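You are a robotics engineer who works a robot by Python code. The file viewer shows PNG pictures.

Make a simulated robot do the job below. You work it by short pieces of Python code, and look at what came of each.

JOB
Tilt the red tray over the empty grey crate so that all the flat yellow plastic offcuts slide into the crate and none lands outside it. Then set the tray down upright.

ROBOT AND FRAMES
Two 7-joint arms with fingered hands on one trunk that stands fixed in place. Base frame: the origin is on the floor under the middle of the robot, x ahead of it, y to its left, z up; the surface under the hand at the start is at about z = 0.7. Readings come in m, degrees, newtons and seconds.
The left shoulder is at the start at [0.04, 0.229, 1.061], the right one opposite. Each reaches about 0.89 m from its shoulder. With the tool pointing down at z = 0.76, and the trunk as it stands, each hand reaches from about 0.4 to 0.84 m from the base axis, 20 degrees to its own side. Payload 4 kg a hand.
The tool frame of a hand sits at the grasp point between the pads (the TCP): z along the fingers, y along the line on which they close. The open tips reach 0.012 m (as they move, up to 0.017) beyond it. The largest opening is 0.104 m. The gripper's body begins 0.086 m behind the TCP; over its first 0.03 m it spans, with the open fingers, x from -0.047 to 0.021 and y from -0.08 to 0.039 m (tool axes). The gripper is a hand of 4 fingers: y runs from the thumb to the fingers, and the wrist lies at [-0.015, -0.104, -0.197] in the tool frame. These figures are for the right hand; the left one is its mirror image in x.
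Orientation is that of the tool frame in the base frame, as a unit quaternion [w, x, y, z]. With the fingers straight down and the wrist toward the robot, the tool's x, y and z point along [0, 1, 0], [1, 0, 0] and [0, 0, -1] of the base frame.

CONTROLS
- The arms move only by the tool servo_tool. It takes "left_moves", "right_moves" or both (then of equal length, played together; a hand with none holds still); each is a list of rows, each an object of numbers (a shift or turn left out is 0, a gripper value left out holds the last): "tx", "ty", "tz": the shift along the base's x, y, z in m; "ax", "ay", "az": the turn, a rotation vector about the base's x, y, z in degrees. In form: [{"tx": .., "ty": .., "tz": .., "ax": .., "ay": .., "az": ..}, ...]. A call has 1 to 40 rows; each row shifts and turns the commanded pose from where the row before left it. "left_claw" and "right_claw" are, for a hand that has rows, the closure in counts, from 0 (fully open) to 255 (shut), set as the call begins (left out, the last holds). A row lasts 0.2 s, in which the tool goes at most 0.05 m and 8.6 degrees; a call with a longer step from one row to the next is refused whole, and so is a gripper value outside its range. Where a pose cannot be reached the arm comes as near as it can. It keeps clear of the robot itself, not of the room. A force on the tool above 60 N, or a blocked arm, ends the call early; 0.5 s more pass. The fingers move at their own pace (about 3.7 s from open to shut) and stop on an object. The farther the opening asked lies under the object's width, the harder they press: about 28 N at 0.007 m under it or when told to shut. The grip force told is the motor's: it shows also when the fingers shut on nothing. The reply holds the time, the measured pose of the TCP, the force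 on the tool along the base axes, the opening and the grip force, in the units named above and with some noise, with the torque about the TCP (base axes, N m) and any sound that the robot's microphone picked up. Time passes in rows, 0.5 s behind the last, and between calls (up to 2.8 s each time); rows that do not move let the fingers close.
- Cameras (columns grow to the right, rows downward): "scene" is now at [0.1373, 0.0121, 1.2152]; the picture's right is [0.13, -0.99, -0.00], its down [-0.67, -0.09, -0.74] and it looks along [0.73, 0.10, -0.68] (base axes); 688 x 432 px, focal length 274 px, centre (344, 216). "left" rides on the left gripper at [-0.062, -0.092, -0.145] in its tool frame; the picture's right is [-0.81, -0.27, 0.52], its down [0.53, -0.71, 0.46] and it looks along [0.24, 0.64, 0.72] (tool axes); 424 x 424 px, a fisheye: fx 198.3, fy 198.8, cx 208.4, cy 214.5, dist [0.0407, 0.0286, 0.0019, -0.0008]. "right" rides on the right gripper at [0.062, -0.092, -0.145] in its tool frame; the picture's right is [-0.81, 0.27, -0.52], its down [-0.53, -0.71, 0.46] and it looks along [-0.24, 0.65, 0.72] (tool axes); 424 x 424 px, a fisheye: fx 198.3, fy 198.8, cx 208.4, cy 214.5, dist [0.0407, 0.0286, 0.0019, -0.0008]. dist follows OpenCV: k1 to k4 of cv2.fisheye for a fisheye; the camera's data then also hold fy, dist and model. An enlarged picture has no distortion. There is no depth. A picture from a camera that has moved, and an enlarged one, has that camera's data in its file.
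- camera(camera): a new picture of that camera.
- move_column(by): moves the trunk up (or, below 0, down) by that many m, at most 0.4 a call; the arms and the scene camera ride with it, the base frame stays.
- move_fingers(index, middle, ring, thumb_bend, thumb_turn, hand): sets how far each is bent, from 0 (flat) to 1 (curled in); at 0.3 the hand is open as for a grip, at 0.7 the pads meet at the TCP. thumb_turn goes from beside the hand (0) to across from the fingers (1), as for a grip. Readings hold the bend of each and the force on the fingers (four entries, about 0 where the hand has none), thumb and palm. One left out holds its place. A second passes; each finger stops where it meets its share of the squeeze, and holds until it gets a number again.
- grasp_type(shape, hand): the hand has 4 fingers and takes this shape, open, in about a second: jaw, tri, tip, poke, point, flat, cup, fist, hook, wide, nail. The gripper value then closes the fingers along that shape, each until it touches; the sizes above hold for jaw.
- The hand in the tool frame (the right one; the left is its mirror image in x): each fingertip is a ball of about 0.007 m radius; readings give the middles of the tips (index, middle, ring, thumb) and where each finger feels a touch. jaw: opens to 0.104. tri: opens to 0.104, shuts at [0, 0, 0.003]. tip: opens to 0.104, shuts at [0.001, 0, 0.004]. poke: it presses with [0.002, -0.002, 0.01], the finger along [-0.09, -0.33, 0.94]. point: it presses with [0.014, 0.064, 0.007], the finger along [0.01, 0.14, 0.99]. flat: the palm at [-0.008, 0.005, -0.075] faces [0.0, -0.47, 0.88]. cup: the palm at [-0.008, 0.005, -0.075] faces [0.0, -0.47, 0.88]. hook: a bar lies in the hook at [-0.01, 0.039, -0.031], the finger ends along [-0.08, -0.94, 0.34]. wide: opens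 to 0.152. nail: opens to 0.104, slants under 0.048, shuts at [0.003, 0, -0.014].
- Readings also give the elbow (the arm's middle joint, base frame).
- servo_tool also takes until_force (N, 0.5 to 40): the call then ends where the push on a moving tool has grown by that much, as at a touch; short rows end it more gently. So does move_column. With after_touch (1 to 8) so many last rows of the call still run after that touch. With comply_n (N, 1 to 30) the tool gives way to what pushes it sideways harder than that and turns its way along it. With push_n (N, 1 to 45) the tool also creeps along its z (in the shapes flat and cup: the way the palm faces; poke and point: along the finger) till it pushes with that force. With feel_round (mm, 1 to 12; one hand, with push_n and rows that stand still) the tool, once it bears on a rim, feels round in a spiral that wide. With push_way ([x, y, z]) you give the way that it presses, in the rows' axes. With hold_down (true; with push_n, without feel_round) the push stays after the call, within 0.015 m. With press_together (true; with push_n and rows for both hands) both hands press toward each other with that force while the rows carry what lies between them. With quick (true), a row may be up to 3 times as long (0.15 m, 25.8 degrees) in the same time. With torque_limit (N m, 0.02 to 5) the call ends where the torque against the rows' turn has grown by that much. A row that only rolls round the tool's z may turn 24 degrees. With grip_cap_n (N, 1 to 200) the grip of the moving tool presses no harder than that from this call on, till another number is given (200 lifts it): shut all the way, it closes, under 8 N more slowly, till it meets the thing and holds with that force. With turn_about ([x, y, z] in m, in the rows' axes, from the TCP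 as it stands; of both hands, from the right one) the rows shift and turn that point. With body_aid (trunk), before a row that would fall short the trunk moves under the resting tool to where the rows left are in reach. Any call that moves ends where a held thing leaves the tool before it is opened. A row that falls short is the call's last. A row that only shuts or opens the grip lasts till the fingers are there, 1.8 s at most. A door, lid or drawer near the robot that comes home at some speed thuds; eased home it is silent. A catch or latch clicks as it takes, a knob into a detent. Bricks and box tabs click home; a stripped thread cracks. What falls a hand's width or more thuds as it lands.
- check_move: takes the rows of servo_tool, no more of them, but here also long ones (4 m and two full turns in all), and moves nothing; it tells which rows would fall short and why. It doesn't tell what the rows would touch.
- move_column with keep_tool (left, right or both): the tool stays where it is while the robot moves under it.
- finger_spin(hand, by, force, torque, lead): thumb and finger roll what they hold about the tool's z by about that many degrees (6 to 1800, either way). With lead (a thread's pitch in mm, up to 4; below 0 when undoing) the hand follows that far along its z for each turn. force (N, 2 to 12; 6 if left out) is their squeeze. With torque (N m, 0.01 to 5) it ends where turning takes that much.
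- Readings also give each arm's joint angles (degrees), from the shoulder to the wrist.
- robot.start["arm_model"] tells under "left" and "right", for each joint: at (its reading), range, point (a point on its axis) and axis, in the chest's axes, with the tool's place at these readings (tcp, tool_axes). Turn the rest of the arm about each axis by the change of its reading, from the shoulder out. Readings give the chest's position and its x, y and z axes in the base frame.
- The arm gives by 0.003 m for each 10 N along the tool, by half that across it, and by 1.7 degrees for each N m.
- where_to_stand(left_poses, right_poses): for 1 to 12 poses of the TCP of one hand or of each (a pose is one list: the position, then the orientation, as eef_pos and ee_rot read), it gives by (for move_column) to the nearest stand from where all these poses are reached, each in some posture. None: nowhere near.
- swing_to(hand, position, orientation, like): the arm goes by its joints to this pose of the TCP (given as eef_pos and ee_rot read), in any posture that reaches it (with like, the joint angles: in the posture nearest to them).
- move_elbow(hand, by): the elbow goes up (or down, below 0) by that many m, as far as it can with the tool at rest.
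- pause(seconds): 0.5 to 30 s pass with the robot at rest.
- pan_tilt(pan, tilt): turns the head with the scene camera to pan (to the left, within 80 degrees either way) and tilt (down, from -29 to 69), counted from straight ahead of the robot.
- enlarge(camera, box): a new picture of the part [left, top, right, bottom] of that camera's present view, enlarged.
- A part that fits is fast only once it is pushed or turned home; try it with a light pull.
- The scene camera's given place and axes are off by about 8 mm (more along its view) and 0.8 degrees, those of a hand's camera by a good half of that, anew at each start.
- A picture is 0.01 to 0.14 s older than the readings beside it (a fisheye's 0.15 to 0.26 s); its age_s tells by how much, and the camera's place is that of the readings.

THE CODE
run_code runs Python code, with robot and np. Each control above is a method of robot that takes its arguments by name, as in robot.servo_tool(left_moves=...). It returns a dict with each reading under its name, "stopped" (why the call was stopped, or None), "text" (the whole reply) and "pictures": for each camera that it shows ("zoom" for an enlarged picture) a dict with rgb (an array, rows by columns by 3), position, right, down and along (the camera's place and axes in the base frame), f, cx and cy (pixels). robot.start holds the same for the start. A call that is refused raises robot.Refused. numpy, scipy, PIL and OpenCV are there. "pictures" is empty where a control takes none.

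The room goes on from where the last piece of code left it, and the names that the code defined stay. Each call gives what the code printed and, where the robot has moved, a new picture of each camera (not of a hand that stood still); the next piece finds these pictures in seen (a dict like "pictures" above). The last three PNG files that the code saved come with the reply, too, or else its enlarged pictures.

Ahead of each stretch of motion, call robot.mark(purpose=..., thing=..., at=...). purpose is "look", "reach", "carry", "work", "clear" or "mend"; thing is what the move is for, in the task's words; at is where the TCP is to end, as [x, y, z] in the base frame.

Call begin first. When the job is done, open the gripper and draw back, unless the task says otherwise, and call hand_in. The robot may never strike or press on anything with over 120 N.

Request:
begin()

```text
The code runs in /workdir/runs/start0.
time: 0.0
left_eef_pos: [0.5121, 0.3453, 1.0397]
left_ee_rot: [0.0, 0.707, 0.707, 0.0]
left_contact_force: [-0.5, -0.1, 0.0]
left_wrist_torque: [-0.01, 0.0, 0.02]
left_grip_width: 0.1035
left_grip_force: 0.0
left_shape: jaw
left_bend: [0.3, 0.3, 0.3, 0.3, 0.97]
left_finger forces: [0.1, 0.1, 0.0, 0.1, 0.0, 0.0]
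left_fingertips: [[-0.0061, 0.0575, 0.0029], [0.0111, 0.0593, 0.0041], [0.0281, 0.0601, 0.0005], [-0.0003, -0.0592, 0.0019]]
left_joint angles: [71.2, 60.2, -31.2, 113.0, 69.1, -104.6, 36.4]
left_elbow: [0.2231, 0.5207, 1.0246]
right_eef_pos: [0.4951, -0.0568, 1.1173]
right_ee_rot: [0.0, 0.708, 0.706, -0.001]
right_contact_force: [0.6, 0.2, 0.0]
right_wrist_torque: [-0.01, 0.0, 0.0]
right_grip_width: 0.1036
right_grip_force: 0.1
right_shape: jaw
right_bend: [0.3, 0.3, 0.3, 0.3, 0.97]
right_finger forces: [0.0, 0.1, 0.0, 0.0, 0.1, 0.0]
right_fingertips: [[0.0062, 0.0585, 0.0032], [-0.0114, 0.0592, 0.0036], [-0.0281, 0.0587, 0.0002], [0.0002, -0.0592, 0.0013]]
right_joint angles: [114.4, 27.2, -73.2, 104.9, -99.1, 103.2, -105.1]
right_elbow: [0.327, -0.359, 1.2012]
trunk travel left (down, up): [-0.266, 0.241]
chest position: [0.0132, -0.0001, 1.0608]
chest axes: [[0.9999, -0.0004, -0.0136], [0.0004, 1.0, 0.0], [0.0136, 0.0, 0.9999]]
head pan, tilt: [7.6, 41.7]
at 0 s; pictures: scene, right, left
```

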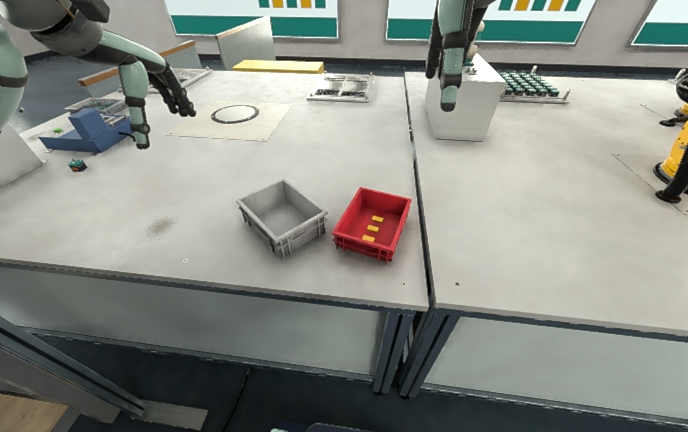

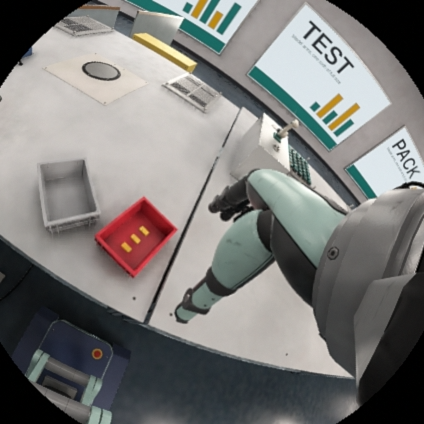

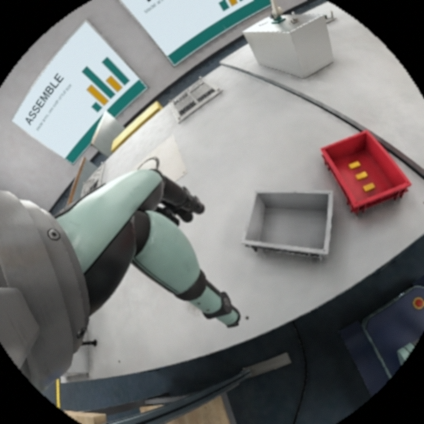

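```python
from PIL import Image
import json
print(robot.start.keys())
for k,v in robot.start['pictures'].items():
    print(k,{a:b for a,b in v.items() if a!='rgb'})
print(robot.start['arm_model'])
z1=robot.enlarge(camera='scene',box=[320,175,425,275])
z2=robot.enlarge(camera='scene',box=[228,170,338,270])
for z in (z1,z2):
    print({a:(b if a!='rgb' else b.shape) for a,b in z['pictures']['zoom'].items()})
```

```text
dict_keys(['stopped', 'text', 'time', 'left_eef_pos', 'left_ee_rot', 'left_contact_force', 'left_wrist_torque', 'left_grip_width', 'left_grip_force', 'left_shape', 'left_bend', 'left_finger forces', 'left_fingertips', 'left_joint angles', 'left_elbow', 'right_eef_pos', 'right_ee_rot', 'right_contact_force', 'right_wrist_torque', 'right_grip_width', 'right_grip_force', 'right_shape', 'right_bend', 'right_finger forces', 'right_fingertips', 'right_joint angles', 'right_elbow', 'trunk travel left (down, up)', 'chest position', 'chest axes', 'head pan, tilt', 'pictures', 'arm_model'])
scene {'position': array([0.1373, 0.0121, 1.2152]), 'right': array([ 0.1319, -0.9913, -0.0018]), 'down': array([-0.6696, -0.0878, -0.7375]), 'along': array([ 0.7309,  0.0985, -0.6754]), 'f': 273.9, 'cx': 344.0, 'cy': 216.0, 'age_s': 0.056}
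right {'position': array([0.4034, 0.0064, 1.2639]), 'right': array([ 0.2732, -0.8106,  0.518 ]), 'down': array([-0.7138, -0.5318, -0.4557]), 'along': array([ 0.6448, -0.2453, -0.7239]), 'f': 198.3, 'cx': 208.4, 'cy': 214.5, 'fy': 198.8, 'dist': array([ 0.0407,  0.0286,  0.0019, -0.0008]), 'model': 'fisheye', 'age_s': 0.218}
left {'position': array([0.4218, 0.2825, 1.1828]), 'right': array([-0.2764, -0.8088, -0.5191]), 'down': array([-0.7138,  0.5344, -0.4526]), 'along': array([ 0.6434,  0.2453, -0.7251]), 'f': 198.3, 'cx': 208.4, 'cy': 214.5, 'fy': 198.8, 'dist': array([ 0.0407,  0.0286,  0.0019, -0.0008]), 'model': 'fisheye', 'age_s': 0.22}
{'left': {'at': [71.19, 60.2, -31.25, 112.97, 69.06, -104.59, 36.42], 'range': [[-66.0, 170.0], [-23.0, 147.0], [-147.0, 147.0], [2.0, 144.0], [-164.0, 164.0], [-115.0, 115.0], [-172.0, 172.0]], 'point': [[0.0256, 0.1579, 0.0007], [0.0256, 0.2289, 0.0007], [0.0744, 0.3186, -0.0152], [0.2095, 0.52, -0.0318], [0.2767, 0.4831, 0.0406], [0.3739, 0.3595, 0.1865], [0.4082, 0.3596, 0.1435]], 'axis': [[0.0, -1.0, 0.0], [0.3095, 0.0, 0.9509], [-0.4726, -0.8678, 0.1538], [0.5449, -0.4249, -0.7229], [-0.4533, 0.576, -0.6803], [-0.4641, -0.8041, -0.3716], [-0.6223, -0.0025, 0.7828]], 'slides': [False, False, False, False, False, False, False], 'tcp': [0.4835, 0.3451, -0.008], 'tool_axes': [[-0.0007, 1.0, 0.0026], [0.9997, 0.0007, 0.0259], [0.0259, 0.0026, -0.9997]]}, 'right': {'at': [114.41, 27.19, -73.2, 104.85, -99.09, 103.19, -105.11], 'range': [[-66.0, 170.0], [-23.0, 147.0], [-147.0, 147.0], [2.0, 144.0], [-164.0, 164.0], [-115.0, 115.0], [-172.0, 172.0]], 'point': [[0.0256, -0.158, 0.0007], [0.0256, -0.2289, 0.0007], [0.1088, -0.2762, 0.0398], [0.3112, -0.3605, 0.1447], [0.3428, -0.2724, 0.1932], [0.3551, -0.0707, 0.2653], [0.3895, -0.0708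, 0.2223]], 'axis': [[0.0, -1.0, 0.0], [0.4256, 0.0, -0.9049], [0.8049, -0.457, 0.3785], [-0.5269, -0.2571, 0.8101], [0.0575, 0.9402, 0.3358], [-0.7541, 0.2613, -0.6026], [0.6239, -0.0018, -0.7815]], 'slides': [False, False, False, False, False, False, False], 'tcp': [0.4651, -0.056, 0.071], 'tool_axes': [[0.0016, 1.0, -0.0009], [0.9996, -0.0016, 0.0279], [0.0279, -0.001, -0.9996]]}}
{'position': array([0.1373, 0.0121, 1.2152]), 'right': array([ 0.1319, -0.9913, -0.0018]), 'down': array([-0.6696, -0.0878, -0.7375]), 'along': array([ 0.7309,  0.0985, -0.6754]), 'f': 1183.2, 'cx': 220.9, 'cy': 177.1, 'age_s': 0.056, 'rgb': (432, 688, 3)}
{'position': array([0.1373, 0.0121, 1.2152]), 'right': array([ 0.1319, -0.9913, -0.0018]), 'down': array([-0.6696, -0.0878, -0.7375]), 'along': array([ 0.7309,  0.0985, -0.6754]), 'f': 1183.2, 'cx': 607.5, 'cy': 198.7, 'age_s': 0.056, 'rgb': (432, 688, 3)}
at 0 s; pictures: 002_zoom.png, 003_zoom.png
```

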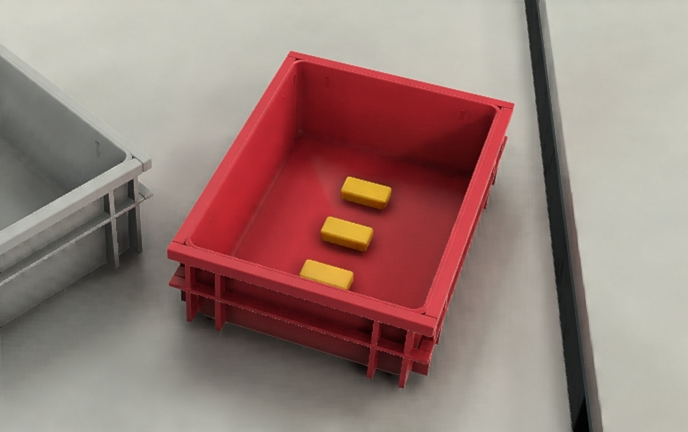

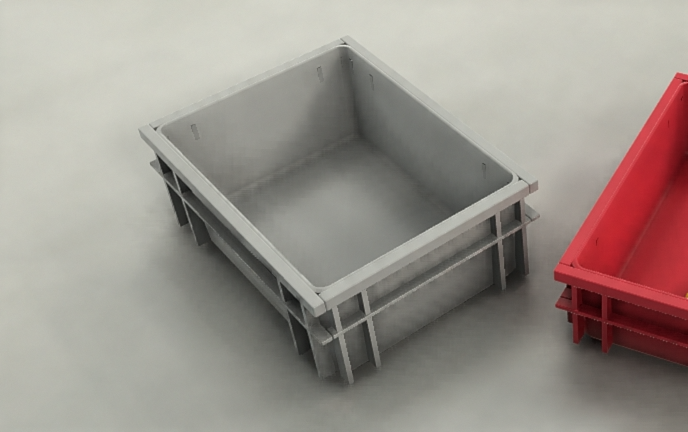

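```python
z3=robot.enlarge(camera='right',box=[85,185,190,290])
z4=robot.enlarge(camera='left',box=[312,120,422,230])
z5=robot.enlarge(camera='right',box=[20,145,120,245])
for z in (z3,z4,z5):
    print({a:(b if a!='rgb' else b.shape) for a,b in z['pictures']['zoom'].items()})
```

```text
{'position': array([0.4034, 0.0064, 1.2639]), 'right': array([ 0.2732, -0.8106,  0.518 ]), 'down': array([-0.7138, -0.5318, -0.4557]), 'along': array([ 0.6448, -0.2453, -0.7239]), 'f': 663.5, 'cx': 485.7, 'cy': 119.2, 'age_s': 0.218, 'rgb': (424, 424, 3)}
{'position': array([0.4218, 0.2825, 1.1828]), 'right': array([-0.2764, -0.8088, -0.5191]), 'down': array([-0.7138,  0.5344, -0.4526]), 'along': array([ 0.6434,  0.2453, -0.7251]), 'f': 368.2, 'cx': -209.3, 'cy': 330.4, 'age_s': 0.22, 'rgb': (424, 424, 3)}
{'position': array([0.4034, 0.0064, 1.2639]), 'right': array([ 0.2732, -0.8106,  0.518 ]), 'down': array([-0.7138, -0.5318, -0.4557]), 'along': array([ 0.6448, -0.2453, -0.7239]), 'f': 499.9, 'cx': 660.8, 'cy': 282.0, 'age_s': 0.218, 'rgb': (424, 424, 3)}
at 0 s; pictures: 004_zoom.png, 005_zoom.png, 006_zoom.png
```

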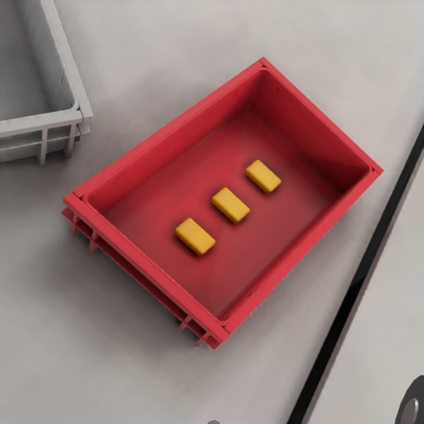

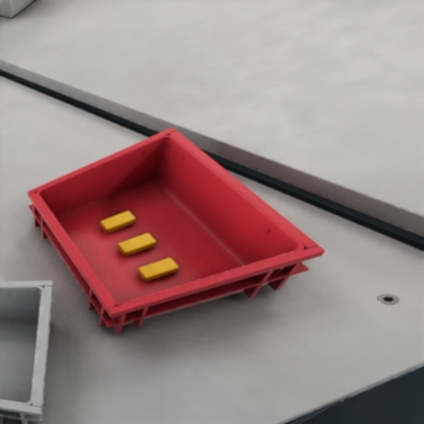

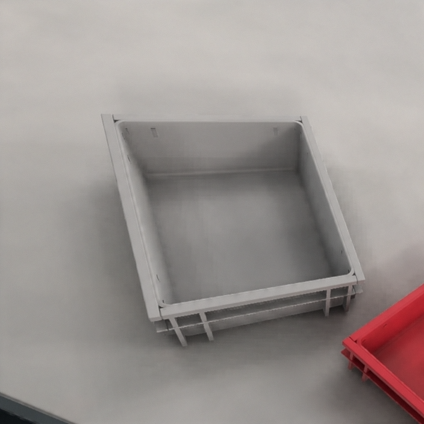

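```python
z6=robot.enlarge(camera='left',box=[235,170,345,280])
print({a:(b if a!='rgb' else b.shape) for a,b in z6['pictures']['zoom'].items()})
```

```text
{'position': array([0.4218, 0.2825, 1.1828]), 'right': array([-0.2764, -0.8088, -0.5191]), 'down': array([-0.7138,  0.5344, -0.4526]), 'along': array([ 0.6434,  0.2453, -0.7251]), 'f': 614.8, 'cx': -83.0, 'cy': 171.3, 'age_s': 0.22, 'rgb': (424, 424, 3)}
at 0 s; pictures: 007_zoom.png
```

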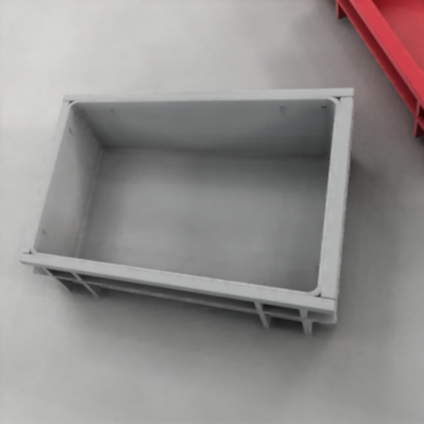

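```python
np.set_printoptions(precision=4,suppress=True)
def P(z): return z['pictures']['zoom']
def ray(c,u,v):
    if c.get('model')=='fisheye':
        import cv2
        K=np.array([[c['f'],0,c['cx']],[0,c['fy'],c['cy']],[0,0,1.]])
        x,y=cv2.fisheye.undistortPoints(np.array([[[u,v]]],float),K,np.array(c['dist'],float))[0,0]
    else:
        x=(u-c['cx'])/c['f'];y=(v-c['cy'])/c['f']
    d=c['along']+x*c['right']+y*c['down']
    return np.array(c['position']),d/np.linalg.norm(d)
def tri(obs):
    A=np.zeros((3,3));b=np.zeros(3);rs=[ray(*o) for o in obs]
    for p,d in rs:
        M=np.eye(3)-np.outer(d,d);A+=M;b+=M@p
    X=np.linalg.solve(A,b)
    return X,[round(float(np.linalg.norm(np.cross(X-p,d))),4) for p,d in rs]
def atz(c,u,v,z):
    p,d=ray(c,u,v);return p+d*(z-p[2])/d[2]
red={'NL':[(P(z1),168,249),(P(z3),63,198),(P(z4),110,314)],
'FL':[(P(z1),291,51),(P(z3),264,57),(P(z4),28,192)],
'FR':[(P(z1),514,103),(P(z3),383,171),(P(z4),173,128)],
'NR':[(P(z1),435,326),(P(z3),222,341),(P(z4),324,250)]}
grey={'N':[(P(z2),316,309),(P(z5),150,318),(P(z6),335,308)],
'L':[(P(z2),139,128),(P(z5),101,114),(P(z6),20,260)],
'F':[(P(z2),346,36),(P(z5),306,116),(P(z6),65,95)],
'R':[(P(z2),539,182),(P(z5),365,279),(P(z6),354,88)]}
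for nm,D in (('red',red),('grey',grey)):
    pts=[]
    for k,o in D.items():
        X,e=tri(o);pts.append(X);print(nm,k,X,e,'hands only',tri(o[1:]))
    print([np.linalg.norm(pts[i]-pts[(i+1)%4]) for i in range(4)])
for o in ([(P(z1),366,190),(P(z3),264,175),(P(z4),118,219)],[(P(z1),347,231),(P(z3),230,204),(P(z4),137,242)],[(P(z1),327,273),(P(z3),195,235),(P(z4),158,267)]):
    print(tri(o))
print('foot',tri([(P(z2),350,383),(P(z5),185,346)]),tri([(P(z1),403,387),(P(z4),276,289)]))
```

```text
red NL [0.5844 0.1023 0.7464] [0.0013, 0.0015, 0.0019] hands only (array([0.5836, 0.1029, 0.7503]), [0.0012, 0.0012])
red FL [0.7792 0.0508 0.7458] [0.0029, 0.0014, 0.0028] hands only (array([0.7761, 0.0517, 0.752 ]), [0.0008, 0.0008])
red FR [ 0.7386 -0.0936  0.7489] [0.0029, 0.0011, 0.0031] hands only (array([ 0.736 , -0.0914,  0.755 ]), [0.001, 0.001])
red NR [ 0.5452 -0.0431  0.75  ] [0.0016, 0.0016, 0.0022] hands only (array([ 0.5445, -0.0411,  0.7549]), [0.0011, 0.0011])
[np.float64(0.20143961235541397), np.float64(0.150038858575885), np.float64(0.19990262196789482), np.float64(0.15064425516453453)]
grey N [0.5263 0.2171 0.7621] [0.0015, 0.0017, 0.0016] hands only (array([0.5257, 0.217 , 0.7669]), [0.0008, 0.0008])
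grey L [0.6578 0.3727 0.76  ] [0.0019, 0.0021, 0.0018] hands only (array([0.6553, 0.3711, 0.7657]), [0.0012, 0.0012])
grey F [0.7723 0.2756 0.76  ] [0.003, 0.0021, 0.0033] hands only (array([0.7677, 0.2741, 0.7682]), [0.0013, 0.0013])
grey R [0.6415 0.1204 0.7611] [0.0026, 0.0021, 0.0026] hands only (array([0.6393, 0.1211, 0.7681]), [0.0007, 0.0007])
[np.float64(0.2037130032759694), np.float64(0.15007124122110277), np.float64(0.20296714613896066), np.float64(0.15037836345693778)]
(array([ 0.701 , -0.0067,  0.6991]), [0.0036, 0.0016, 0.0039])
(array([0.6612, 0.004 , 0.6994]), [0.0031, 0.0019, 0.0036])
(array([0.6227, 0.0141, 0.7001]), [0.0023, 0.0017, 0.0028])
foot (array([0.5356, 0.2126, 0.689 ]), [0.0003, 0.0003]) (array([ 0.5503, -0.0344,  0.6912]), [0.002, 0.002])
at 0 s; pictures: none, as the robot has not moved
```

```python
z7=robot.enlarge(camera='scene',box=[345,215,425,270])
z8=robot.enlarge(camera='scene',box=[0,0,230,160])
z9=robot.enlarge(camera='right',box=[160,150,350,340])
for z in (z7,z8,z9):
    print({a:(b if a!='rgb' else b.shape) for a,b in z['pictures']['zoom'].items()})
```

```text
{'position': array([0.1373, 0.0121, 1.2152]), 'right': array([ 0.1319, -0.9913, -0.0018]), 'down': array([-0.6696, -0.0878, -0.7375]), 'along': array([ 0.7309,  0.0985, -0.6754]), 'f': 2151.4, 'cx': 22.0, 'cy': 7.9, 'age_s': 0.056, 'rgb': (432, 688, 3)}
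{'position': array([0.1373, 0.0121, 1.2152]), 'right': array([ 0.1319, -0.9913, -0.0018]), 'down': array([-0.6696, -0.0878, -0.7375]), 'along': array([ 0.7309,  0.0985, -0.6754]), 'f': 739.5, 'cx': 928.8, 'cy': 583.2, 'age_s': 0.056, 'rgb': (432, 688, 3)}
{'position': array([0.4034, 0.0064, 1.2639]), 'right': array([ 0.2732, -0.8106,  0.518 ]), 'down': array([-0.7138, -0.5318, -0.4557]), 'along': array([ 0.6448, -0.2453, -0.7239]), 'f': 343.2, 'cx': 96.4, 'cy': 134.5, 'age_s': 0.218, 'rgb': (424, 424, 3)}
at 0 s; pictures: 008_zoom.png, 009_zoom.png, 010_zoom.png
```

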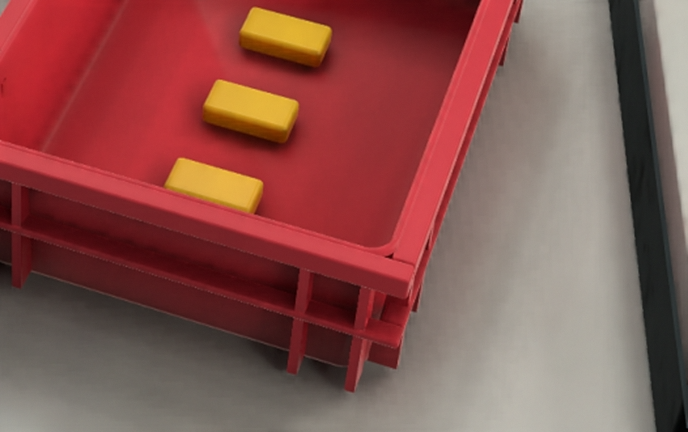

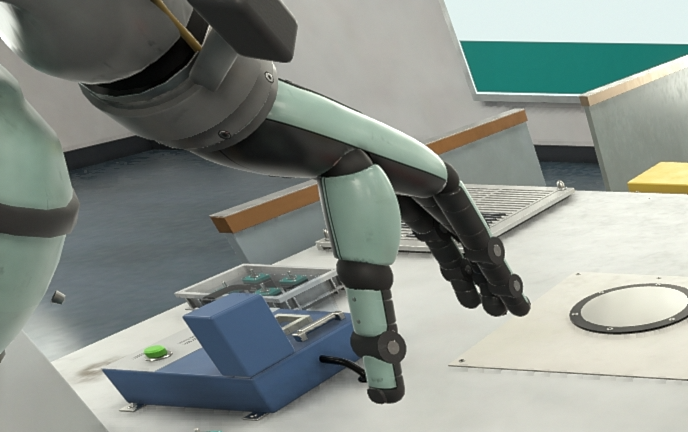

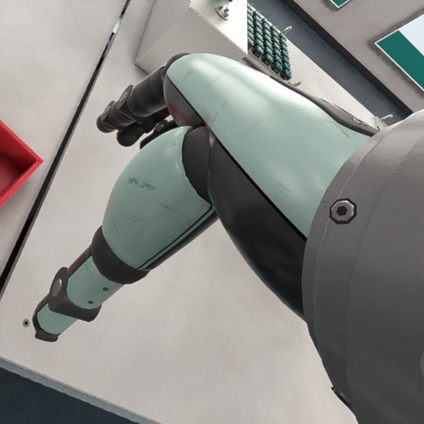

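```python
from scipy.spatial.transform import Rotation as Rot
def q2R(q): return Rot.from_quat([q[1],q[2],q[3],q[0]]).as_matrix()
def R2q(R):
    q=Rot.from_matrix(R).as_quat();return [q[3],q[0],q[1],q[2]]
def atplane(c,u,v,p0,n):
    p,d=ray(c,u,v);return p+d*np.dot(p0-p,n)/np.dot(d,n)
S=robot.start
pl=np.array(S['left_eef_pos']);Rl=q2R(S['left_ee_rot'])
for nm,u,v,x in [('idx tip',519,305,-.006),('idx dip',514,284,-.012),('idx pip',496,249,-.014),('idx mcp',447,183,-.01),('th tip',385,394,0),('th ip',391,346,-.008),('th mp',365,275,0),('th base',345,170,0),('cam',270,40,-.062)]:
    X=atplane(P(z8),u,v,pl+Rl[:,0]*x,Rl[:,0]);print(nm,Rl.T@(X-pl))
# tray near wall
NL=tri(red['NL'])[0];NR=tri(red['NR'])[0];FL=tri(red['FL'])[0];FR=tri(red['FR'])[0]
ex=(FL-NL+FR-NR);ex[2]=0;ex/=np.linalg.norm(ex);ey=np.cross([0,0,1],ex);Cr=(NL+NR+FL+FR)/4
print(Cr,np.degrees(np.arctan2(ex[1],ex[0])))
c0=atz(P(z7),408,279,0.75)
for nm,u,v in [('flange top',408,279),('flange bot',406,297),('rib top',394,343),('rib bot',393,349),('foot',351,391),('foot2',293,373),('v rib top',304,270),('rib x',299,320)]:
    X=atplane(P(z7),u,v,c0,ex);print(nm,X,np.dot(X-c0,ey))
for nm,u,v in [('inner near edge',300,227),('inner right edge',440,100),('outer right edge',476,100)]:
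    X=atz(P(z7),u,v,0.75);print(nm,np.dot(X-c0,ex),np.dot(X-c0,ey))
print([atz(P(z7),u,v,0.703) for u,v in [(217,80),(299,100),(289,127),(203,106)]])
sc=S['pictures']['scene'];rc=S['pictures']['right'];lc=S['pictures']['left']
print('screw',tri([(sc,404,284),(P(z4),388,299),(P(z9),26,323)]),tri([(P(z4),388,299),(P(z9),26,323)]))
print('table edge',atz(sc,0,259,.692),atz(sc,425,307,.692),atz(sc,687,335,.692))
print('white box',atz(sc,435,139,.692),atz(sc,487,141,.692))
```

```text
idx tip [-0.006   0.0624  0.0153]
idx dip [-0.012   0.0571 -0.0005]
idx pip [-0.014   0.0501 -0.024 ]
idx mcp [-0.01    0.0363 -0.0632]
th tip [ 0.     -0.0591  0.0148]
th ip [-0.008  -0.0488 -0.0076]
th mp [ 0.     -0.0347 -0.0384]
th base [ 0.     -0.0162 -0.0817]
cam [-0.062  -0.0883 -0.1413]
[0.6619 0.0041 0.7477] -14.731243539306194
flange top [ 0.5429 -0.0426  0.75  ] 0.0
flange bot [ 0.5428 -0.043   0.7423] -0.00035678203599305233
rib top [ 0.5431 -0.042   0.7212] 0.0006461478219830353
rib bot [ 0.5431 -0.042   0.7185] 0.0006203290359988696
foot [ 0.5456 -0.0323  0.6937] 0.010659586904077069
foot2 [ 0.5502 -0.0148  0.6935] 0.028786683985381138
v rib top [ 0.5504 -0.014   0.7408] 0.029584312948935224
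rib x [ 0.5503 -0.0145  0.7185] 0.029106854619272805
inner near edge 0.007248955175434917 0.03379934896811795
inner right edge 0.073151037868513 0.009267650868550267
outer right edge 0.07730849426170561 -0.0009163288052595437
[array([0.6642, 0.0163, 0.703 ]), array([ 0.6582, -0.0117,  0.703 ]), array([ 0.645 , -0.0089,  0.703 ]), array([0.6511, 0.0201, 0.703 ])]
screw (array([ 0.5085, -0.1196,  0.6797]), [0.0437, 0.0292, 0.0706]) (array([ 0.5577, -0.2918,  0.3945]), [0.0039, 0.0039])
table edge [0.4424 0.894  0.692 ] [ 0.4483 -0.1151  0.692 ] [ 0.4545 -0.607   0.692 ]
white box [ 1.2123 -0.2181  0.692 ] [ 1.2216 -0.4235  0.692 ]
at 0 s; pictures: none, as the robot has not moved
```

```python
def Rx(a): return Rot.from_euler('x',a,degrees=True).as_matrix()
def Ry(a): return Rot.from_euler('y',a,degrees=True).as_matrix()
def Rz(a): return Rot.from_euler('z',a,degrees=True).as_matrix()
def rows_from(poses,p0,R0):
    rows=[]
    for p,R in poses:
        d=p-p0;a=np.degrees(Rot.from_matrix(R@R0.T).as_rotvec())
        rows.append(dict(tx=float(d[0]),ty=float(d[1]),tz=float(d[2]),ax=float(a[0]),ay=float(a[1]),az=float(a[2])))
        p0,R0=p,R
    return rows
def slerp(Ra,Rb,s): return Rot.from_rotvec(Rot.from_matrix(Rb@Ra.T).as_rotvec()*s).as_matrix()@Ra
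def rowmax(rows): return max(np.linalg.norm([r['tx'],r['ty'],r['tz']]) for r in rows),max(np.linalg.norm([r['ax'],r['ay'],r['az']]) for r in rows)
p_s=np.array(S['right_eef_pos']);R_s=q2R(S['right_ee_rot'])
RT=Rz(-14.7);CT=np.array([0.661,0.005,0.752])
CG=np.array([0.648,0.246,0.766])
def grip(beta,gam):
    Rg=np.diag([-1,1,-1.])@Ry(beta)@Rx(-gam)
    pg=np.array([-0.003,-0.0675,-0.016])-Rg@np.array([0,0,0.0035])
    return pg,Rg
lipT=np.array([-0.1,0,0])
for beta in (25,35):
  for yaw in (-14.7,10):
    pg,Rg=grip(beta,14)
    poses=[(CT+RT@pg+[0,0,0.07],RT@Rg),(CT+RT@pg,RT@Rg),(CT+RT@pg+[0,0,0.1],RT@Rg)]
    for th,h in [(30,0.075),(60,0.055),(90,0.03),(110,0.025),(125,0.025),(140,0.025)]:
        Rt=Rz(yaw)@Ry(-th);c=CG+[0,0,h]-Rt@lipT
        poses.append((c+Rt@pg,Rt@Rg))
    r=robot.check_move(right_moves=rows_from(poses,p_s,R_s))
    print(beta,yaw,r['text'])
    for p,R in poses: print('  tcp',p,'wrist',p+R@[-0.015,-0.104,-0.197],'cam',p+R@[0.062,-0.092,-0.145])
print(r.keys())
```

```text
25 -14.7 right hand would fall short: row 1, 2, 3, 4, 5, 6, 7, 8, 9 (row 1: joint 7 at its end (1 is at the shoulder); short by 0.122 m and 28.0 degrees; another posture of the arm reaches the last pose; with body_aid the robot looks for a place from which the rows are in reach)
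right fingertips at the last pose, as now bent (base frame): [[0.572, 0.254, 0.855], [0.566, 0.257, 0.871], [0.555, 0.259, 0.885], [0.565, 0.139, 0.873]]
  tcp [ 0.6421 -0.0607  0.8091] wrist [ 0.6854 -0.2257  0.9532] cam [ 0.6047 -0.1794  0.9426]
  tcp [ 0.6421 -0.0607  0.7391] wrist [ 0.6854 -0.2257  0.8832] cam [ 0.6047 -0.1794  0.8726]
  tcp [ 0.6421 -0.0607  0.8391] wrist [ 0.6854 -0.2257  0.9832] cam [ 0.6047 -0.1794  0.9726]
  tcp [0.7194 0.1566 0.879 ] wrist [0.6821 0.0128 1.0457] cam [0.6181 0.0546 0.9916]
  tcp [0.6891 0.1646 0.8998] wrist [0.5712 0.0419 1.0444] cam [0.5427 0.0744 0.9612]
  tcp [0.6432 0.1766 0.8944] wrist [0.4661 0.0695 0.9782] cam [0.4824 0.0902 0.8883]
  tcp [0.6098 0.1854 0.8879] wrist [0.4135 0.0833 0.9173] cam [0.4589 0.0964 0.8365]
  tcp [0.5863 0.1915 0.879 ] wrist [0.3879 0.09   0.865 ] cam [0.4523 0.0981 0.7974]
  tcp [0.5658 0.1969 0.8642] wrist [0.3764 0.093  0.8076] cam [0.4557 0.0972 0.7579]
25 10 right hand would fall short: row 1, 2, 3, 4, 5, 6, 7, 8, 9 (row 1: joint 7 at its end (1 is at the shoulder); short by 0.122 m and 28.0 degrees; another posture of the arm reaches the last pose; with body_aid the robot looks for a place from which the rows are in reach)
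right fingertips at the last pose, as now bent (base frame): [[0.575, 0.222, 0.855], [0.568, 0.222, 0.871], [0.558, 0.22, 0.885], [0.617, 0.114, 0.873]]
  tcp [ 0.6421 -0.0607  0.8091] wrist [ 0.6854 -0.2257  0.9532] cam [ 0.6047 -0.1794  0.9426]
  tcp [ 0.6421 -0.0607  0.7391] wrist [ 0.6854 -0.2257  0.8832] cam [ 0.6047 -0.1794  0.8726]
  tcp [ 0.6421 -0.0607  0.8391] wrist [ 0.6854 -0.2257  0.9832] cam [ 0.6047 -0.1794  0.9726]
  tcp [0.7502 0.1946 0.879 ] wrist [0.7765 0.0484 1.0457] cam [0.7008 0.0596 0.9916]
  tcp [0.7194 0.1892 0.8998] wrist [0.6635 0.0285 1.0444] cam [0.624  0.0461 0.9612]
  tcp [0.6726 0.1809 0.8944] wrist [0.5565 0.0096 0.9782] cam [0.5627 0.0353 0.8883]
  tcp [0.6387 0.175  0.8879] wrist [0.5029 0.0002 0.9173] cam [0.5387 0.0311 0.8365]
  tcp [0.6147 0.1707 0.879 ] wrist [ 0.4769 -0.0044  0.865 ] cam [0.532  0.0299 0.7974]
  tcp [0.5938 0.167  0.8642] wrist [ 0.4652 -0.0065  0.8076] cam [0.5355 0.0305 0.7579]
35 -14.7 right hand would fall short: row 1, 2, 3, 4, 5, 6, 7, 8, 9 (row 1: joint 7 at its end (1 is at the shoulder); short by 0.124 m and 29.0 degrees; another posture of the arm reaches the last pose; with body_aid the robot looks for a place from which the rows are in reach)
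right fingertips at the last pose, as now bent (base frame): [[0.57, 0.255, 0.857], [0.567, 0.257, 0.874], [0.558, 0.258, 0.889], [0.565, 0.139, 0.871]]
  tcp [ 0.6426 -0.0608  0.8088] wrist [ 0.7089 -0.2318  0.9361] cam [ 0.6277 -0.1855  0.9414]
  tcp [ 0.6426 -0.0608  0.7388] wrist [ 0.7089 -0.2318  0.8661] cam [ 0.6277 -0.1855  0.8714]
  tcp [ 0.6426 -0.0608  0.8388] wrist [ 0.7089 -0.2318  0.9661] cam [ 0.6277 -0.1855  0.9714]
  tcp [0.7199 0.1565 0.879 ] wrist [0.7107 0.0053 1.0431] cam [0.6386 0.0492 1.0024]
  tcp [0.6896 0.1644 0.9001] wrist [0.5972 0.0351 1.0569] cam [0.5553 0.0711 0.9812]
  tcp [0.6434 0.1765 0.8949] wrist [0.4825 0.0652 1.0024] cam [0.4836 0.0899 0.9121]
  tcp [0.6099 0.1853 0.8885] wrist [0.4209 0.0813 0.946 ] cam [0.4522 0.0982 0.8593]
  tcp [0.5862 0.1915 0.8796] wrist [0.388  0.09   0.8946] cam [0.4401 0.1013 0.8176]
  tcp [0.5656 0.197  0.8647] wrist [0.369  0.0949 0.8363] cam [0.4389 0.1017 0.7742]
35 10 right hand would fall short: row 1, 2, 3, 4, 5, 6, 7, 8, 9 (row 1: joint 7 at its end (1 is at the shoulder); short by 0.124 m and 29.0 degrees; another posture of the arm reaches the last pose; with body_aid the robot looks for a place from which the rows are in reach)
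right fingertips at the last pose, as now bent (base frame): [[0.573, 0.222, 0.857], [0.569, 0.223, 0.874], [0.562, 0.22, 0.889], [0.618, 0.114, 0.871]]
  tcp [ 0.6426 -0.0608  0.8088] wrist [ 0.7089 -0.2318  0.9361] cam [ 0.6277 -0.1855  0.9414]
  tcp [ 0.6426 -0.0608  0.7388] wrist [ 0.7089 -0.2318  0.8661] cam [ 0.6277 -0.1855  0.8714]
  tcp [ 0.6426 -0.0608  0.8388] wrist [ 0.7089 -0.2318  0.9661] cam [ 0.6277 -0.1855  0.9714]
  tcp [0.7508 0.1947 0.879 ] wrist [0.8055 0.0535 1.0431] cam [0.7217 0.0633 1.0024]
  tcp [0.7199 0.1893 0.9001] wrist [0.69   0.0331 1.0569] cam [0.6368 0.0484 0.9812]
  tcp [0.6729 0.181  0.8949] wrist [0.5733 0.0126 1.0024] cam [0.5639 0.0355 0.9121]
  tcp [0.6388 0.175  0.8885] wrist [0.5105 0.0015 0.946 ] cam [0.5319 0.0299 0.8593]
  tcp [0.6146 0.1707 0.8796] wrist [ 0.477  -0.0044  0.8946] cam [0.5196 0.0277 0.8176]
  tcp [0.5936 0.167  0.8647] wrist [ 0.4577 -0.0078  0.8363] cam [0.5183 0.0275 0.7742]
dict_keys(['stopped', 'text', 'right hand would fall short', 'right fingertips at the last pose, as now bent (base frame)', 'pictures'])
at 0 s; pictures: scene
```

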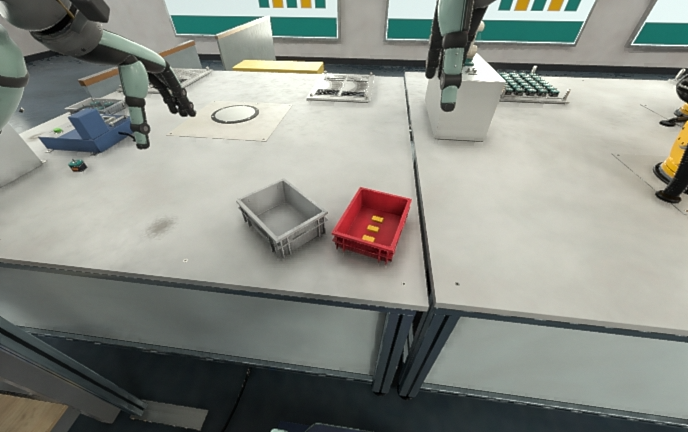

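```python
AM=S['arm_model']['right']
chp=np.array(S['chest position']);chR=np.array(S['chest axes']).T
q0=np.array(AM['at']);rng=np.array(AM['range']);PT=np.array(AM['point']);AX=np.array(AM['axis']);AX/=np.linalg.norm(AX,axis=1)[:,None]
def rod(a,t):
    K=np.array([[0,-a[2],a[1]],[a[2],0,-a[0]],[-a[1],a[0],0]]);return np.eye(3)+np.sin(t)*K+(1-np.cos(t))*K@K
TA=Rot.from_matrix(np.array(AM['tool_axes']).T).as_matrix()
def fk(q,dz=0):
    R=chR.copy();t=chp+[0,0,dz];ps=[];axs=[]
    for i in range(7):
        ps.append(R@PT[i]+t);axs.append(R@AX[i])
        Ri=rod(AX[i],np.radians(q[i]-q0[i]))
        t=t+R@(PT[i]-Ri@PT[i]);R=R@Ri
    return R@np.array(AM['tcp'])+t,R@TA,np.array(ps),np.array(axs)
p,R,ps,axs=fk(q0);print(p,p_s,np.degrees(Rot.from_matrix(R@R_s.T).as_rotvec()),ps[3],S['right_elbow'])
print('wrist in tool',R.T@(ps[5]-p),R_s.T@(ps[5]-p_s))
def ik(pt,Rt,q,dz=0,lim=True,n=60):
    q=np.array(q,float)
    for it in range(n):
        p,R,ps,axs=fk(q,dz)
        e=np.r_[pt-p,0.3*Rot.from_matrix(Rt@R.T).as_rotvec()]
        if np.linalg.norm(e)<1e-5:break
        J=np.vstack([np.cross(axs,p-ps).T,0.3*axs.T])
        dq=np.degrees(J.T@np.linalg.solve(J@J.T+1e-5*np.eye(6),e));dq*=min(1,10/np.abs(dq).max())
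        q=q+dq
        if lim:q=np.clip(q,rng[:,0],rng[:,1])
    return q,np.linalg.norm(e)
def track(poses,q,dz=0,lim=False,n=8):
    p0,R0,_,_=fk(q,dz);out=[]
    for p,R in poses:
        for s in np.linspace(0,1,n+1)[1:]:
            q,e=ik(p0+(p-p0)*s,slerp(R0,R,s),q,dz,lim)
        out.append((q,e));p0,R0=p,R
    return out
np.set_printoptions(precision=3,suppress=True,linewidth=160)
def plan(wall,beta,gam,yaw):
    if wall=='right':
        Rg=np.diag([-1,1,-1.])@Ry(beta)@Rx(-gam);pg=np.array([-0.003,-0.0675,-0.016]);lip=np.array([-.1,0,0]);tl=lambda th:Ry(-th)
    if wall=='near':
        Rg=np.array([[0,1,0],[1,0,0],[0,0,-1.]])@Ry(beta)@Rx(-gam);pg=np.array([-0.0925,0.003,-0.016]);lip=np.array([0,.075,0]);tl=lambda th:Rx(-th)
    pg=pg-Rg@np.array([0,0,0.0035])
    poses=[(CT+RT@pg+[0,0,0.07],RT@Rg),(CT+RT@pg,RT@Rg),(CT+RT@pg+[0,0,0.1],RT@Rg)]
    for th,h in [(30,0.075),(60,0.055),(90,0.03),(110,0.025),(125,0.025),(140,0.025)]:
        Rt=Rz(yaw)@tl(th);c=CG+[0,0,h]-Rt@lip
        poses.append((c+Rt@pg,Rt@Rg))
    return poses
for a in [('right',30,14,-14.7),('right',0,14,-14.7),('near',30,14,50),('near',0,14,50)]:
    print(a)
    for q,e in track(plan(*a),q0): print('  ',q.round(0),round(e,4),fk(q)[2][3])
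```

```text
[ 0.4792 -0.0563  1.1255] [ 0.4951 -0.0568  1.1173] [ 0.0244 -0.9006  0.0484] [ 0.3262 -0.3607  1.2013] [0.327, -0.359, 1.2012]
wrist in tool [-0.0151 -0.1045 -0.1973] [-0.0148 -0.1235 -0.2037]
('right', 30, 14, -14.7)
   [  76.    6.  -61.   15.  -63.   87. -239.] 0.0069 [ 0.378 -0.24   0.995]
   [  71.    6.  -61.   15.  -63.   84. -244.] 0.0228 [ 0.369 -0.24   0.961]
   [  80.    4.  -62.   10.  -62.   90. -239.] 0.0029 [ 0.382 -0.228  1.017]
   [  85.  -18.  -65.    7.  -71.   61. -244.] 0.0487 [ 0.359 -0.099  1.048]
   [  86.    1.  -83.   58. -101.   36. -212.] 0.0 [ 0.383 -0.207  1.038]
   [  80.    6.  -88.   84. -163.   41. -177.] 0.0 [ 0.379 -0.235  0.999]
   [  72.    5.  -91.   91. -192.   50. -174.] 0.0 [ 0.368 -0.23   0.954]
   [  68.    4.  -96.   91. -211.   54. -174.] 0.0 [ 0.357 -0.222  0.926]
   [  64.    2. -102.   87. -230.   58. -172.] 0.0 [ 0.346 -0.211  0.904]
('right', 0, 14, -14.7)
   [  71.   28.  -69.   67.  -73.   57. -231.] 0.0 [ 0.342 -0.365  0.967]
   [  65.   25.  -69.   61.  -73.   53. -239.] 0.0 [ 0.336 -0.351  0.934]
   [  73.   28.  -69.   68.  -73.   58. -228.] 0.0 [ 0.345 -0.368  0.981]
   [  82.   -3.  -78.   47.  -96.   36. -226.] 0.0 [ 0.379 -0.184  1.02 ]
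   [  79.    5.  -85.   75. -156.   34. -187.] 0.0 [ 0.378 -0.229  0.996]
   [  65.    5.  -84.   85. -204.   42. -181.] 0.0 [ 0.353 -0.229  0.916]
   [  58.    4.  -88.   83. -234.   44. -177.] 0.0 [ 0.334 -0.222  0.881]
   [  57.    2.  -93.   77. -253.   49. -171.] 0.0 [ 0.326 -0.213  0.869]
   [  56.   -1. -100.   68. -269.   56. -166.] 0.0 [ 0.322 -0.196  0.865]
('near', 30, 14, 50)
   [  77.   23.  -95.  109. -162.   79.  -54.] 0.0 [ 0.358 -0.337  0.984]
   [  71.   22.  -99.  104. -170.   74.  -50.] 0.0 [ 0.349 -0.329  0.947]
   [  80.   23.  -93.  111. -159.   80.  -56.] 0.0 [ 0.361 -0.338  1.   ]
   [ 100.    7. -112.   72.  -93.   25. -156.] 0.0 [ 0.381 -0.245  1.111]
   [ 108.   -1. -119.   84. -135.   41. -125.] 0.0 [ 0.37  -0.198  1.154]
   [ 109.  -15. -127.   86. -150.   64. -122.] 0.0 [ 0.353 -0.114  1.15 ]
   [ 107.  -27. -135.   83. -153.   77. -125.] 0.0 [ 0.329 -0.054  1.128]
   [ 103.  -35. -143.   78. -155.   85. -130.] 0.0 [ 0.309 -0.016  1.1  ]
   [  96.  -42. -154.   70. -157.   90. -136.] 0.0 [0.288 0.011 1.06 ]
('near', 0, 14, 50)
   [  88.    9. -102.   96. -142.   92.  -72.] 0.0 [ 0.383 -0.252  1.044]
   [  82.    7. -107.   92. -148.   88.  -69.] 0.0 [ 0.38  -0.243  1.005]
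   [  91.    9. -100.   98. -140.   94.  -74.] 0.0 [ 0.384 -0.255  1.061]
   [ 100.    3. -112.   82. -138.   43. -134.] 0.0 [ 0.381 -0.22   1.113]
   [ 103.   -8. -120.   86. -155.   64. -131.] 0.0 [ 0.372 -0.157  1.122]
   [ 100.  -22. -134.   81. -165.   82. -136.] 0.0 [ 0.348 -0.077  1.093]
   [  94.  -32. -145.   73. -169.   91. -143.] 0.0 [ 0.324 -0.034  1.058]
   [  88.  -37. -155.   66. -173.   95. -149.] 0.0 [ 0.307 -0.013  1.025]
   [  80.  -40. -167.   56. -177.   96. -157.] 0.0 [ 0.291 -0.004  0.985]
at 0 s; pictures: none, as the robot has not moved
```

```python
r=robot.camera(camera='scene');print(r['text'])
# align model to measured TCP
pm,Rm,_,_=fk(q0);Rc=R_s@Rm.T
chp=p_s+Rc@(chp-pm);chR=Rc@chR
print(chp,fk(q0)[0])
def plan2(beta,gam,yaw):
    pg,Rg=grip(beta,gam)
    poses=[(CT+RT@pg+[0,0,0.08],RT@Rg),(CT+RT@pg,RT@Rg),(CT+RT@pg+[0,0,0.1],RT@Rg),(np.array([0.64,0.178,0.88]),Rz(yaw)@Rg),(np.array([0.64,0.178,0.895]),Rz(yaw)@Ry(-45)@Rg)]
    for th,h in [(90,0.03),(110,0.025),(125,0.025),(140,0.025)]:
        Rt=Rz(yaw)@Ry(-th);c=CG+[0,0,h]-Rt@lipT
        poses.append((c+Rt@pg,Rt@Rg))
    return poses
for beta in (15,20):
  for seed in ([70,28,-69,50,107,-65,-55],[60,25,-40,50,80,-65,-55],[55,15,-20,50,60,-65,-55]):
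    ps_=plan2(beta,14,-14.7)
    qa,e=ik(*ps_[0],seed)
    print(beta,seed)
    for (q,e),(p,R) in zip(track(ps_,qa),ps_): print('  ',q.round(0),round(e,4),'elbow',fk(q)[2][3],'cam',p+R@[0.062,-0.092,-0.145])
    tr=np.array([fk(q0+(qa-q0)*s)[0] for s in np.linspace(0,1,11)])
    u=(tr[-1]-tr[0]);u/=np.linalg.norm(u)
    print('  swing dev',np.linalg.norm(np.cross(tr-tr[0],u),axis=1).max(),tr[::2].round(2).tolist())
```

```text
taken
[ 0.028 -0.     1.06 ] [ 0.495 -0.057  1.117]
15 [70, 28, -69, 50, 107, -65, -55]
   [ 72.  23. -65.  56. 114. -69. -48.] 0.0 elbow [ 0.367 -0.342  0.967] cam [ 0.582 -0.173  0.95 ]
   [ 66.  20. -65.  48. 114. -66. -58.] 0.0 elbow [ 0.362 -0.322  0.934] cam [ 0.582 -0.173  0.87 ]
   [ 74.  24. -65.  57. 114. -70. -46.] 0.0 elbow [ 0.369 -0.344  0.976] cam [ 0.582 -0.173  0.97 ]
   [ 83.  -9. -68.  29. 110. -63. -41.] 0.0 elbow [ 0.387 -0.146  1.026] cam [0.58  0.065 1.01 ]
   [ 89.   6. -90.  76.  64. -36.  -7.] 0.0 elbow [ 0.399 -0.235  1.051] cam [0.499 0.086 0.967]
   [ 79.   6. -94.  89.  -4. -47.  10.] 0.0 elbow [ 0.392 -0.237  0.987] cam [0.485 0.089 0.865]
   [ 73.   4. -99.  91. -29. -55.  10.] 0.0 elbow [ 0.382 -0.226  0.951] cam [0.469 0.094 0.815]
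   [  70.    2. -105.   88.  -46.  -60.   10.] 0.0 elbow [ 0.374 -0.214  0.93 ] cam [0.468 0.094 0.78 ]
   [  68.   -1. -112.   82.  -61.  -65.   11.] 0.0 elbow [ 0.365 -0.197  0.914] cam [0.475 0.092 0.745]
  swing dev 0.296978149743194 [[0.5, -0.06, 1.12], [0.42, 0.09, 1.15], [0.52, 0.1, 1.31], [0.76, -0.01, 1.24], [0.81, -0.09, 0.97], [0.64, -0.06, 0.82]]
15 [60, 25, -40, 50, 80, -65, -55]
   [ 63.  17. -39.  56.  91. -81. -46.] 0.0 elbow [ 0.36  -0.31   0.922] cam [ 0.582 -0.173  0.95 ]
   [ 58.  14. -40.  48.  90. -77. -55.] 0.0 elbow [ 0.352 -0.295  0.898] cam [ 0.582 -0.173  0.87 ]
   [ 64.  17. -39.  57.  91. -82. -44.] 0.0 elbow [ 0.363 -0.311  0.93 ] cam [ 0.582 -0.173  0.97 ]
   [ 78. -13. -44.  29.  85. -70. -40.] 0.0 elbow [ 0.381 -0.133  1.006] cam [0.58  0.065 1.01 ]
   [ 70.   1. -62.  76.  50. -54. -23.] 0.0 elbow [ 0.382 -0.21   0.953] cam [0.499 0.086 0.967]
   [ 61.   4. -73.  89.  -3. -45. -17.] 0.0 elbow [ 0.358 -0.225  0.897] cam [0.485 0.089 0.865]
   [ 53.   4. -76.  91. -32. -43. -15.] 0.0 elbow [ 0.331 -0.221  0.853] cam [0.469 0.094 0.815]
   [ 48.   3. -79.  88. -56. -41.  -9.] 0.0 elbow [ 0.311 -0.218  0.829] cam [0.468 0.094 0.78 ]
   [ 47.   2. -84.  82. -80. -44.   2.] 0.0 elbow [ 0.303 -0.213  0.821] cam [0.475 0.092 0.745]
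  swing dev 0.3189866674187188 [[0.5, -0.06, 1.12], [0.42, 0.1, 1.18], [0.52, 0.09, 1.36], [0.76, -0.05, 1.29], [0.82, -0.1, 0.99], [0.64, -0.06, 0.82]]
15 [55, 15, -20, 50, 60, -65, -55]
   [ 58.   9. -20.  56.  73. -90. -47.] 0.0 elbow [ 0.357 -0.272  0.899] cam [ 0.582 -0.173  0.95 ]
   [ 54.   8. -21.  48.  72. -85. -57.] 0.0 elbow [ 0.346 -0.264  0.879] cam [ 0.582 -0.173  0.87 ]
   [ 59.   9. -20.  57.  73. -92. -45.] 0.0 elbow [ 0.36  -0.273  0.906] cam [ 0.582 -0.173  0.97 ]
   [ 75. -17. -26.  29.  66. -75. -42.] 0.0 elbow [ 0.375 -0.118  0.997] cam [0.58  0.065 1.01 ]
   [ 60.  -7. -44.  76.  39. -64. -35.] 0.0 elbow [ 0.356 -0.168  0.904] cam [0.499 0.086 0.967]
   [ 50.  -1. -58.  89.  -2. -45. -37.] 0.0 elbow [ 0.322 -0.196  0.845] cam [0.485 0.089 0.865]
   [ 40.  -2. -61.  91. -30. -35. -35.] 0.0 elbow [ 0.281 -0.193  0.802] cam [0.469 0.094 0.815]
   [ 31.  -4. -58.  88. -59. -24. -29.] 0.0 elbow [ 0.239 -0.182  0.772] cam [0.468 0.094 0.78 ]
   [  30.   -3.  -63.   82. -101.  -25.    2.] 0.0 elbow [ 0.233 -0.187  0.767] cam [0.475 0.092 0.745]
  swing dev 0.3397728333019916 [[0.5, -0.06, 1.12], [0.42, 0.11, 1.2], [0.51, 0.08, 1.4], [0.76, -0.08, 1.34], [0.83, -0.12, 1.01], [0.64, -0.06, 0.82]]
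20 [70, 28, -69, 50, 107, -65, -55]
   [ 73.  21. -65.  49. 116. -73. -49.] 0.0 elbow [ 0.373 -0.326  0.97 ] cam [ 0.593 -0.176  0.952]
   [ 68.  16. -65.  39. 116. -71. -59.] 0.0 elbow [ 0.369 -0.301  0.939] cam [ 0.593 -0.176  0.872]
   [ 74.  21. -65.  50. 116. -74. -47.] 0.0 elbow [ 0.374 -0.329  0.979] cam [ 0.593 -0.176  0.972]
   [ 84. -13. -66.  20. 113. -67. -44.] 0.0024 elbow [ 0.382 -0.124  1.033] cam [0.591 0.062 1.012]
   [ 89.   5. -88.  73.  72. -37. -12.] 0.0 elbow [ 0.399 -0.232  1.048] cam [0.506 0.085 0.976]
   [ 81.   6. -93.  89.   3. -45.  10.] 0.0 elbow [ 0.393 -0.238  0.996] cam [0.483 0.09  0.876]
   [ 74.   5. -98.  93. -23. -54.  10.] 0.0 elbow [ 0.384 -0.228  0.958] cam [0.464 0.095 0.826]
   [  71.    3. -104.   91.  -40.  -60.   10.] 0.0 elbow [ 0.376 -0.216  0.935] cam [0.46  0.096 0.788]
   [  68.   -0. -110.   84.  -56.  -65.   11.] 0.0 elbow [ 0.367 -0.201  0.917] cam [0.465 0.095 0.751]
  swing dev 0.31493103916086274 [[0.5, -0.06, 1.12], [0.43, 0.09, 1.16], [0.54, 0.1, 1.32], [0.78, -0.03, 1.24], [0.82, -0.09, 0.95], [0.64, -0.06, 0.82]]
20 [60, 25, -40, 50, 80, -65, -55]
   [ 65.  15. -39.  49.  93. -84. -46.] 0.0 elbow [ 0.367 -0.298  0.931] cam [ 0.593 -0.176  0.952]
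   [ 61.  12. -39.  39.  92. -80. -57.] 0.0 elbow [ 0.362 -0.28   0.911] cam [ 0.593 -0.176  0.872]
   [ 66.  15. -39.  50.  93. -85. -44.] 0.0 elbow [ 0.37  -0.3    0.939] cam [ 0.593 -0.176  0.972]
   [ 84. -19. -40.  10.  89. -72. -49.] 0.0039 elbow [ 0.375 -0.101  1.045] cam [0.591 0.062 1.012]
   [ 114.  -45.  -31.  -52.  109.  -45. -114.] 0.0 elbow [0.256 0.026 1.175] cam [0.506 0.085 0.976]
   [ 105.  -63.  -46.  -68.  176.  -36. -192.] 0.0 elbow [0.179 0.089 1.113] cam [0.483 0.09  0.876]
   [  92.  -70.  -55.  -72.  206.  -46. -229.] 0.0 elbow [0.148 0.103 1.078] cam [0.464 0.095 0.826]
   [  82.  -69.  -56.  -69.  217.  -59. -253.] 0.0 elbow [0.153 0.102 1.061] cam [0.46  0.096 0.788]
   [  71.  -65.  -58.  -63.  219.  -72. -272.] 0.0 elbow [0.175 0.094 1.034] cam [0.465 0.095 0.751]
  swing dev 0.3375745105517202 [[0.5, -0.06, 1.12], [0.43, 0.1, 1.19], [0.54, 0.08, 1.37], [0.78, -0.06, 1.29], [0.83, -0.11, 0.98], [0.64, -0.06, 0.82]]
20 [55, 15, -20, 50, 60, -65, -55]
   [ 61.   8. -20.  49.  74. -92. -47.] 0.0 elbow [ 0.364 -0.265  0.912] cam [ 0.593 -0.176  0.952]
   [ 58.   6. -20.  39.  73. -87. -58.] 0.0 elbow [ 0.358 -0.255  0.897] cam [ 0.593 -0.176  0.872]
   [ 62.   8. -19.  50.  75. -93. -45.] 0.0 elbow [ 0.367 -0.266  0.919] cam [ 0.593 -0.176  0.972]
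   [ 84. -20. -21.  10.  70. -73. -49.] 0.0035 elbow [ 0.374 -0.101  1.047] cam [0.591 0.062 1.012]
   [ 118.  -36.   -6.  -52.   90.  -34. -117.] 0.0 elbow [ 0.286 -0.026  1.216] cam [0.506 0.085 0.976]
   [ 114.  -57.  -26.  -68.  176.  -36. -205.] 0.0 elbow [0.204 0.068 1.153] cam [0.483 0.09  0.876]
   [ 102.  -66.  -37.  -72.  203.  -48. -236.] 0.0 elbow [0.169 0.094 1.107] cam [0.464 0.095 0.826]
   [  91.  -66.  -40.  -69.  212.  -62. -257.] 0.0 elbow [0.175 0.094 1.083] cam [0.46  0.096 0.788]
   [  79.  -62.  -44.  -63.  213.  -75. -276.] 0.0 elbow [0.197 0.085 1.052] cam [0.465 0.095 0.751]
  swing dev 0.35539578133511923 [[0.5, -0.06, 1.12], [0.43, 0.11, 1.21], [0.53, 0.07, 1.41], [0.78, -0.1, 1.34], [0.84, -0.13, 1.0], [0.64, -0.06, 0.82]]
at 0 s; pictures: none, as the robot has not moved
```

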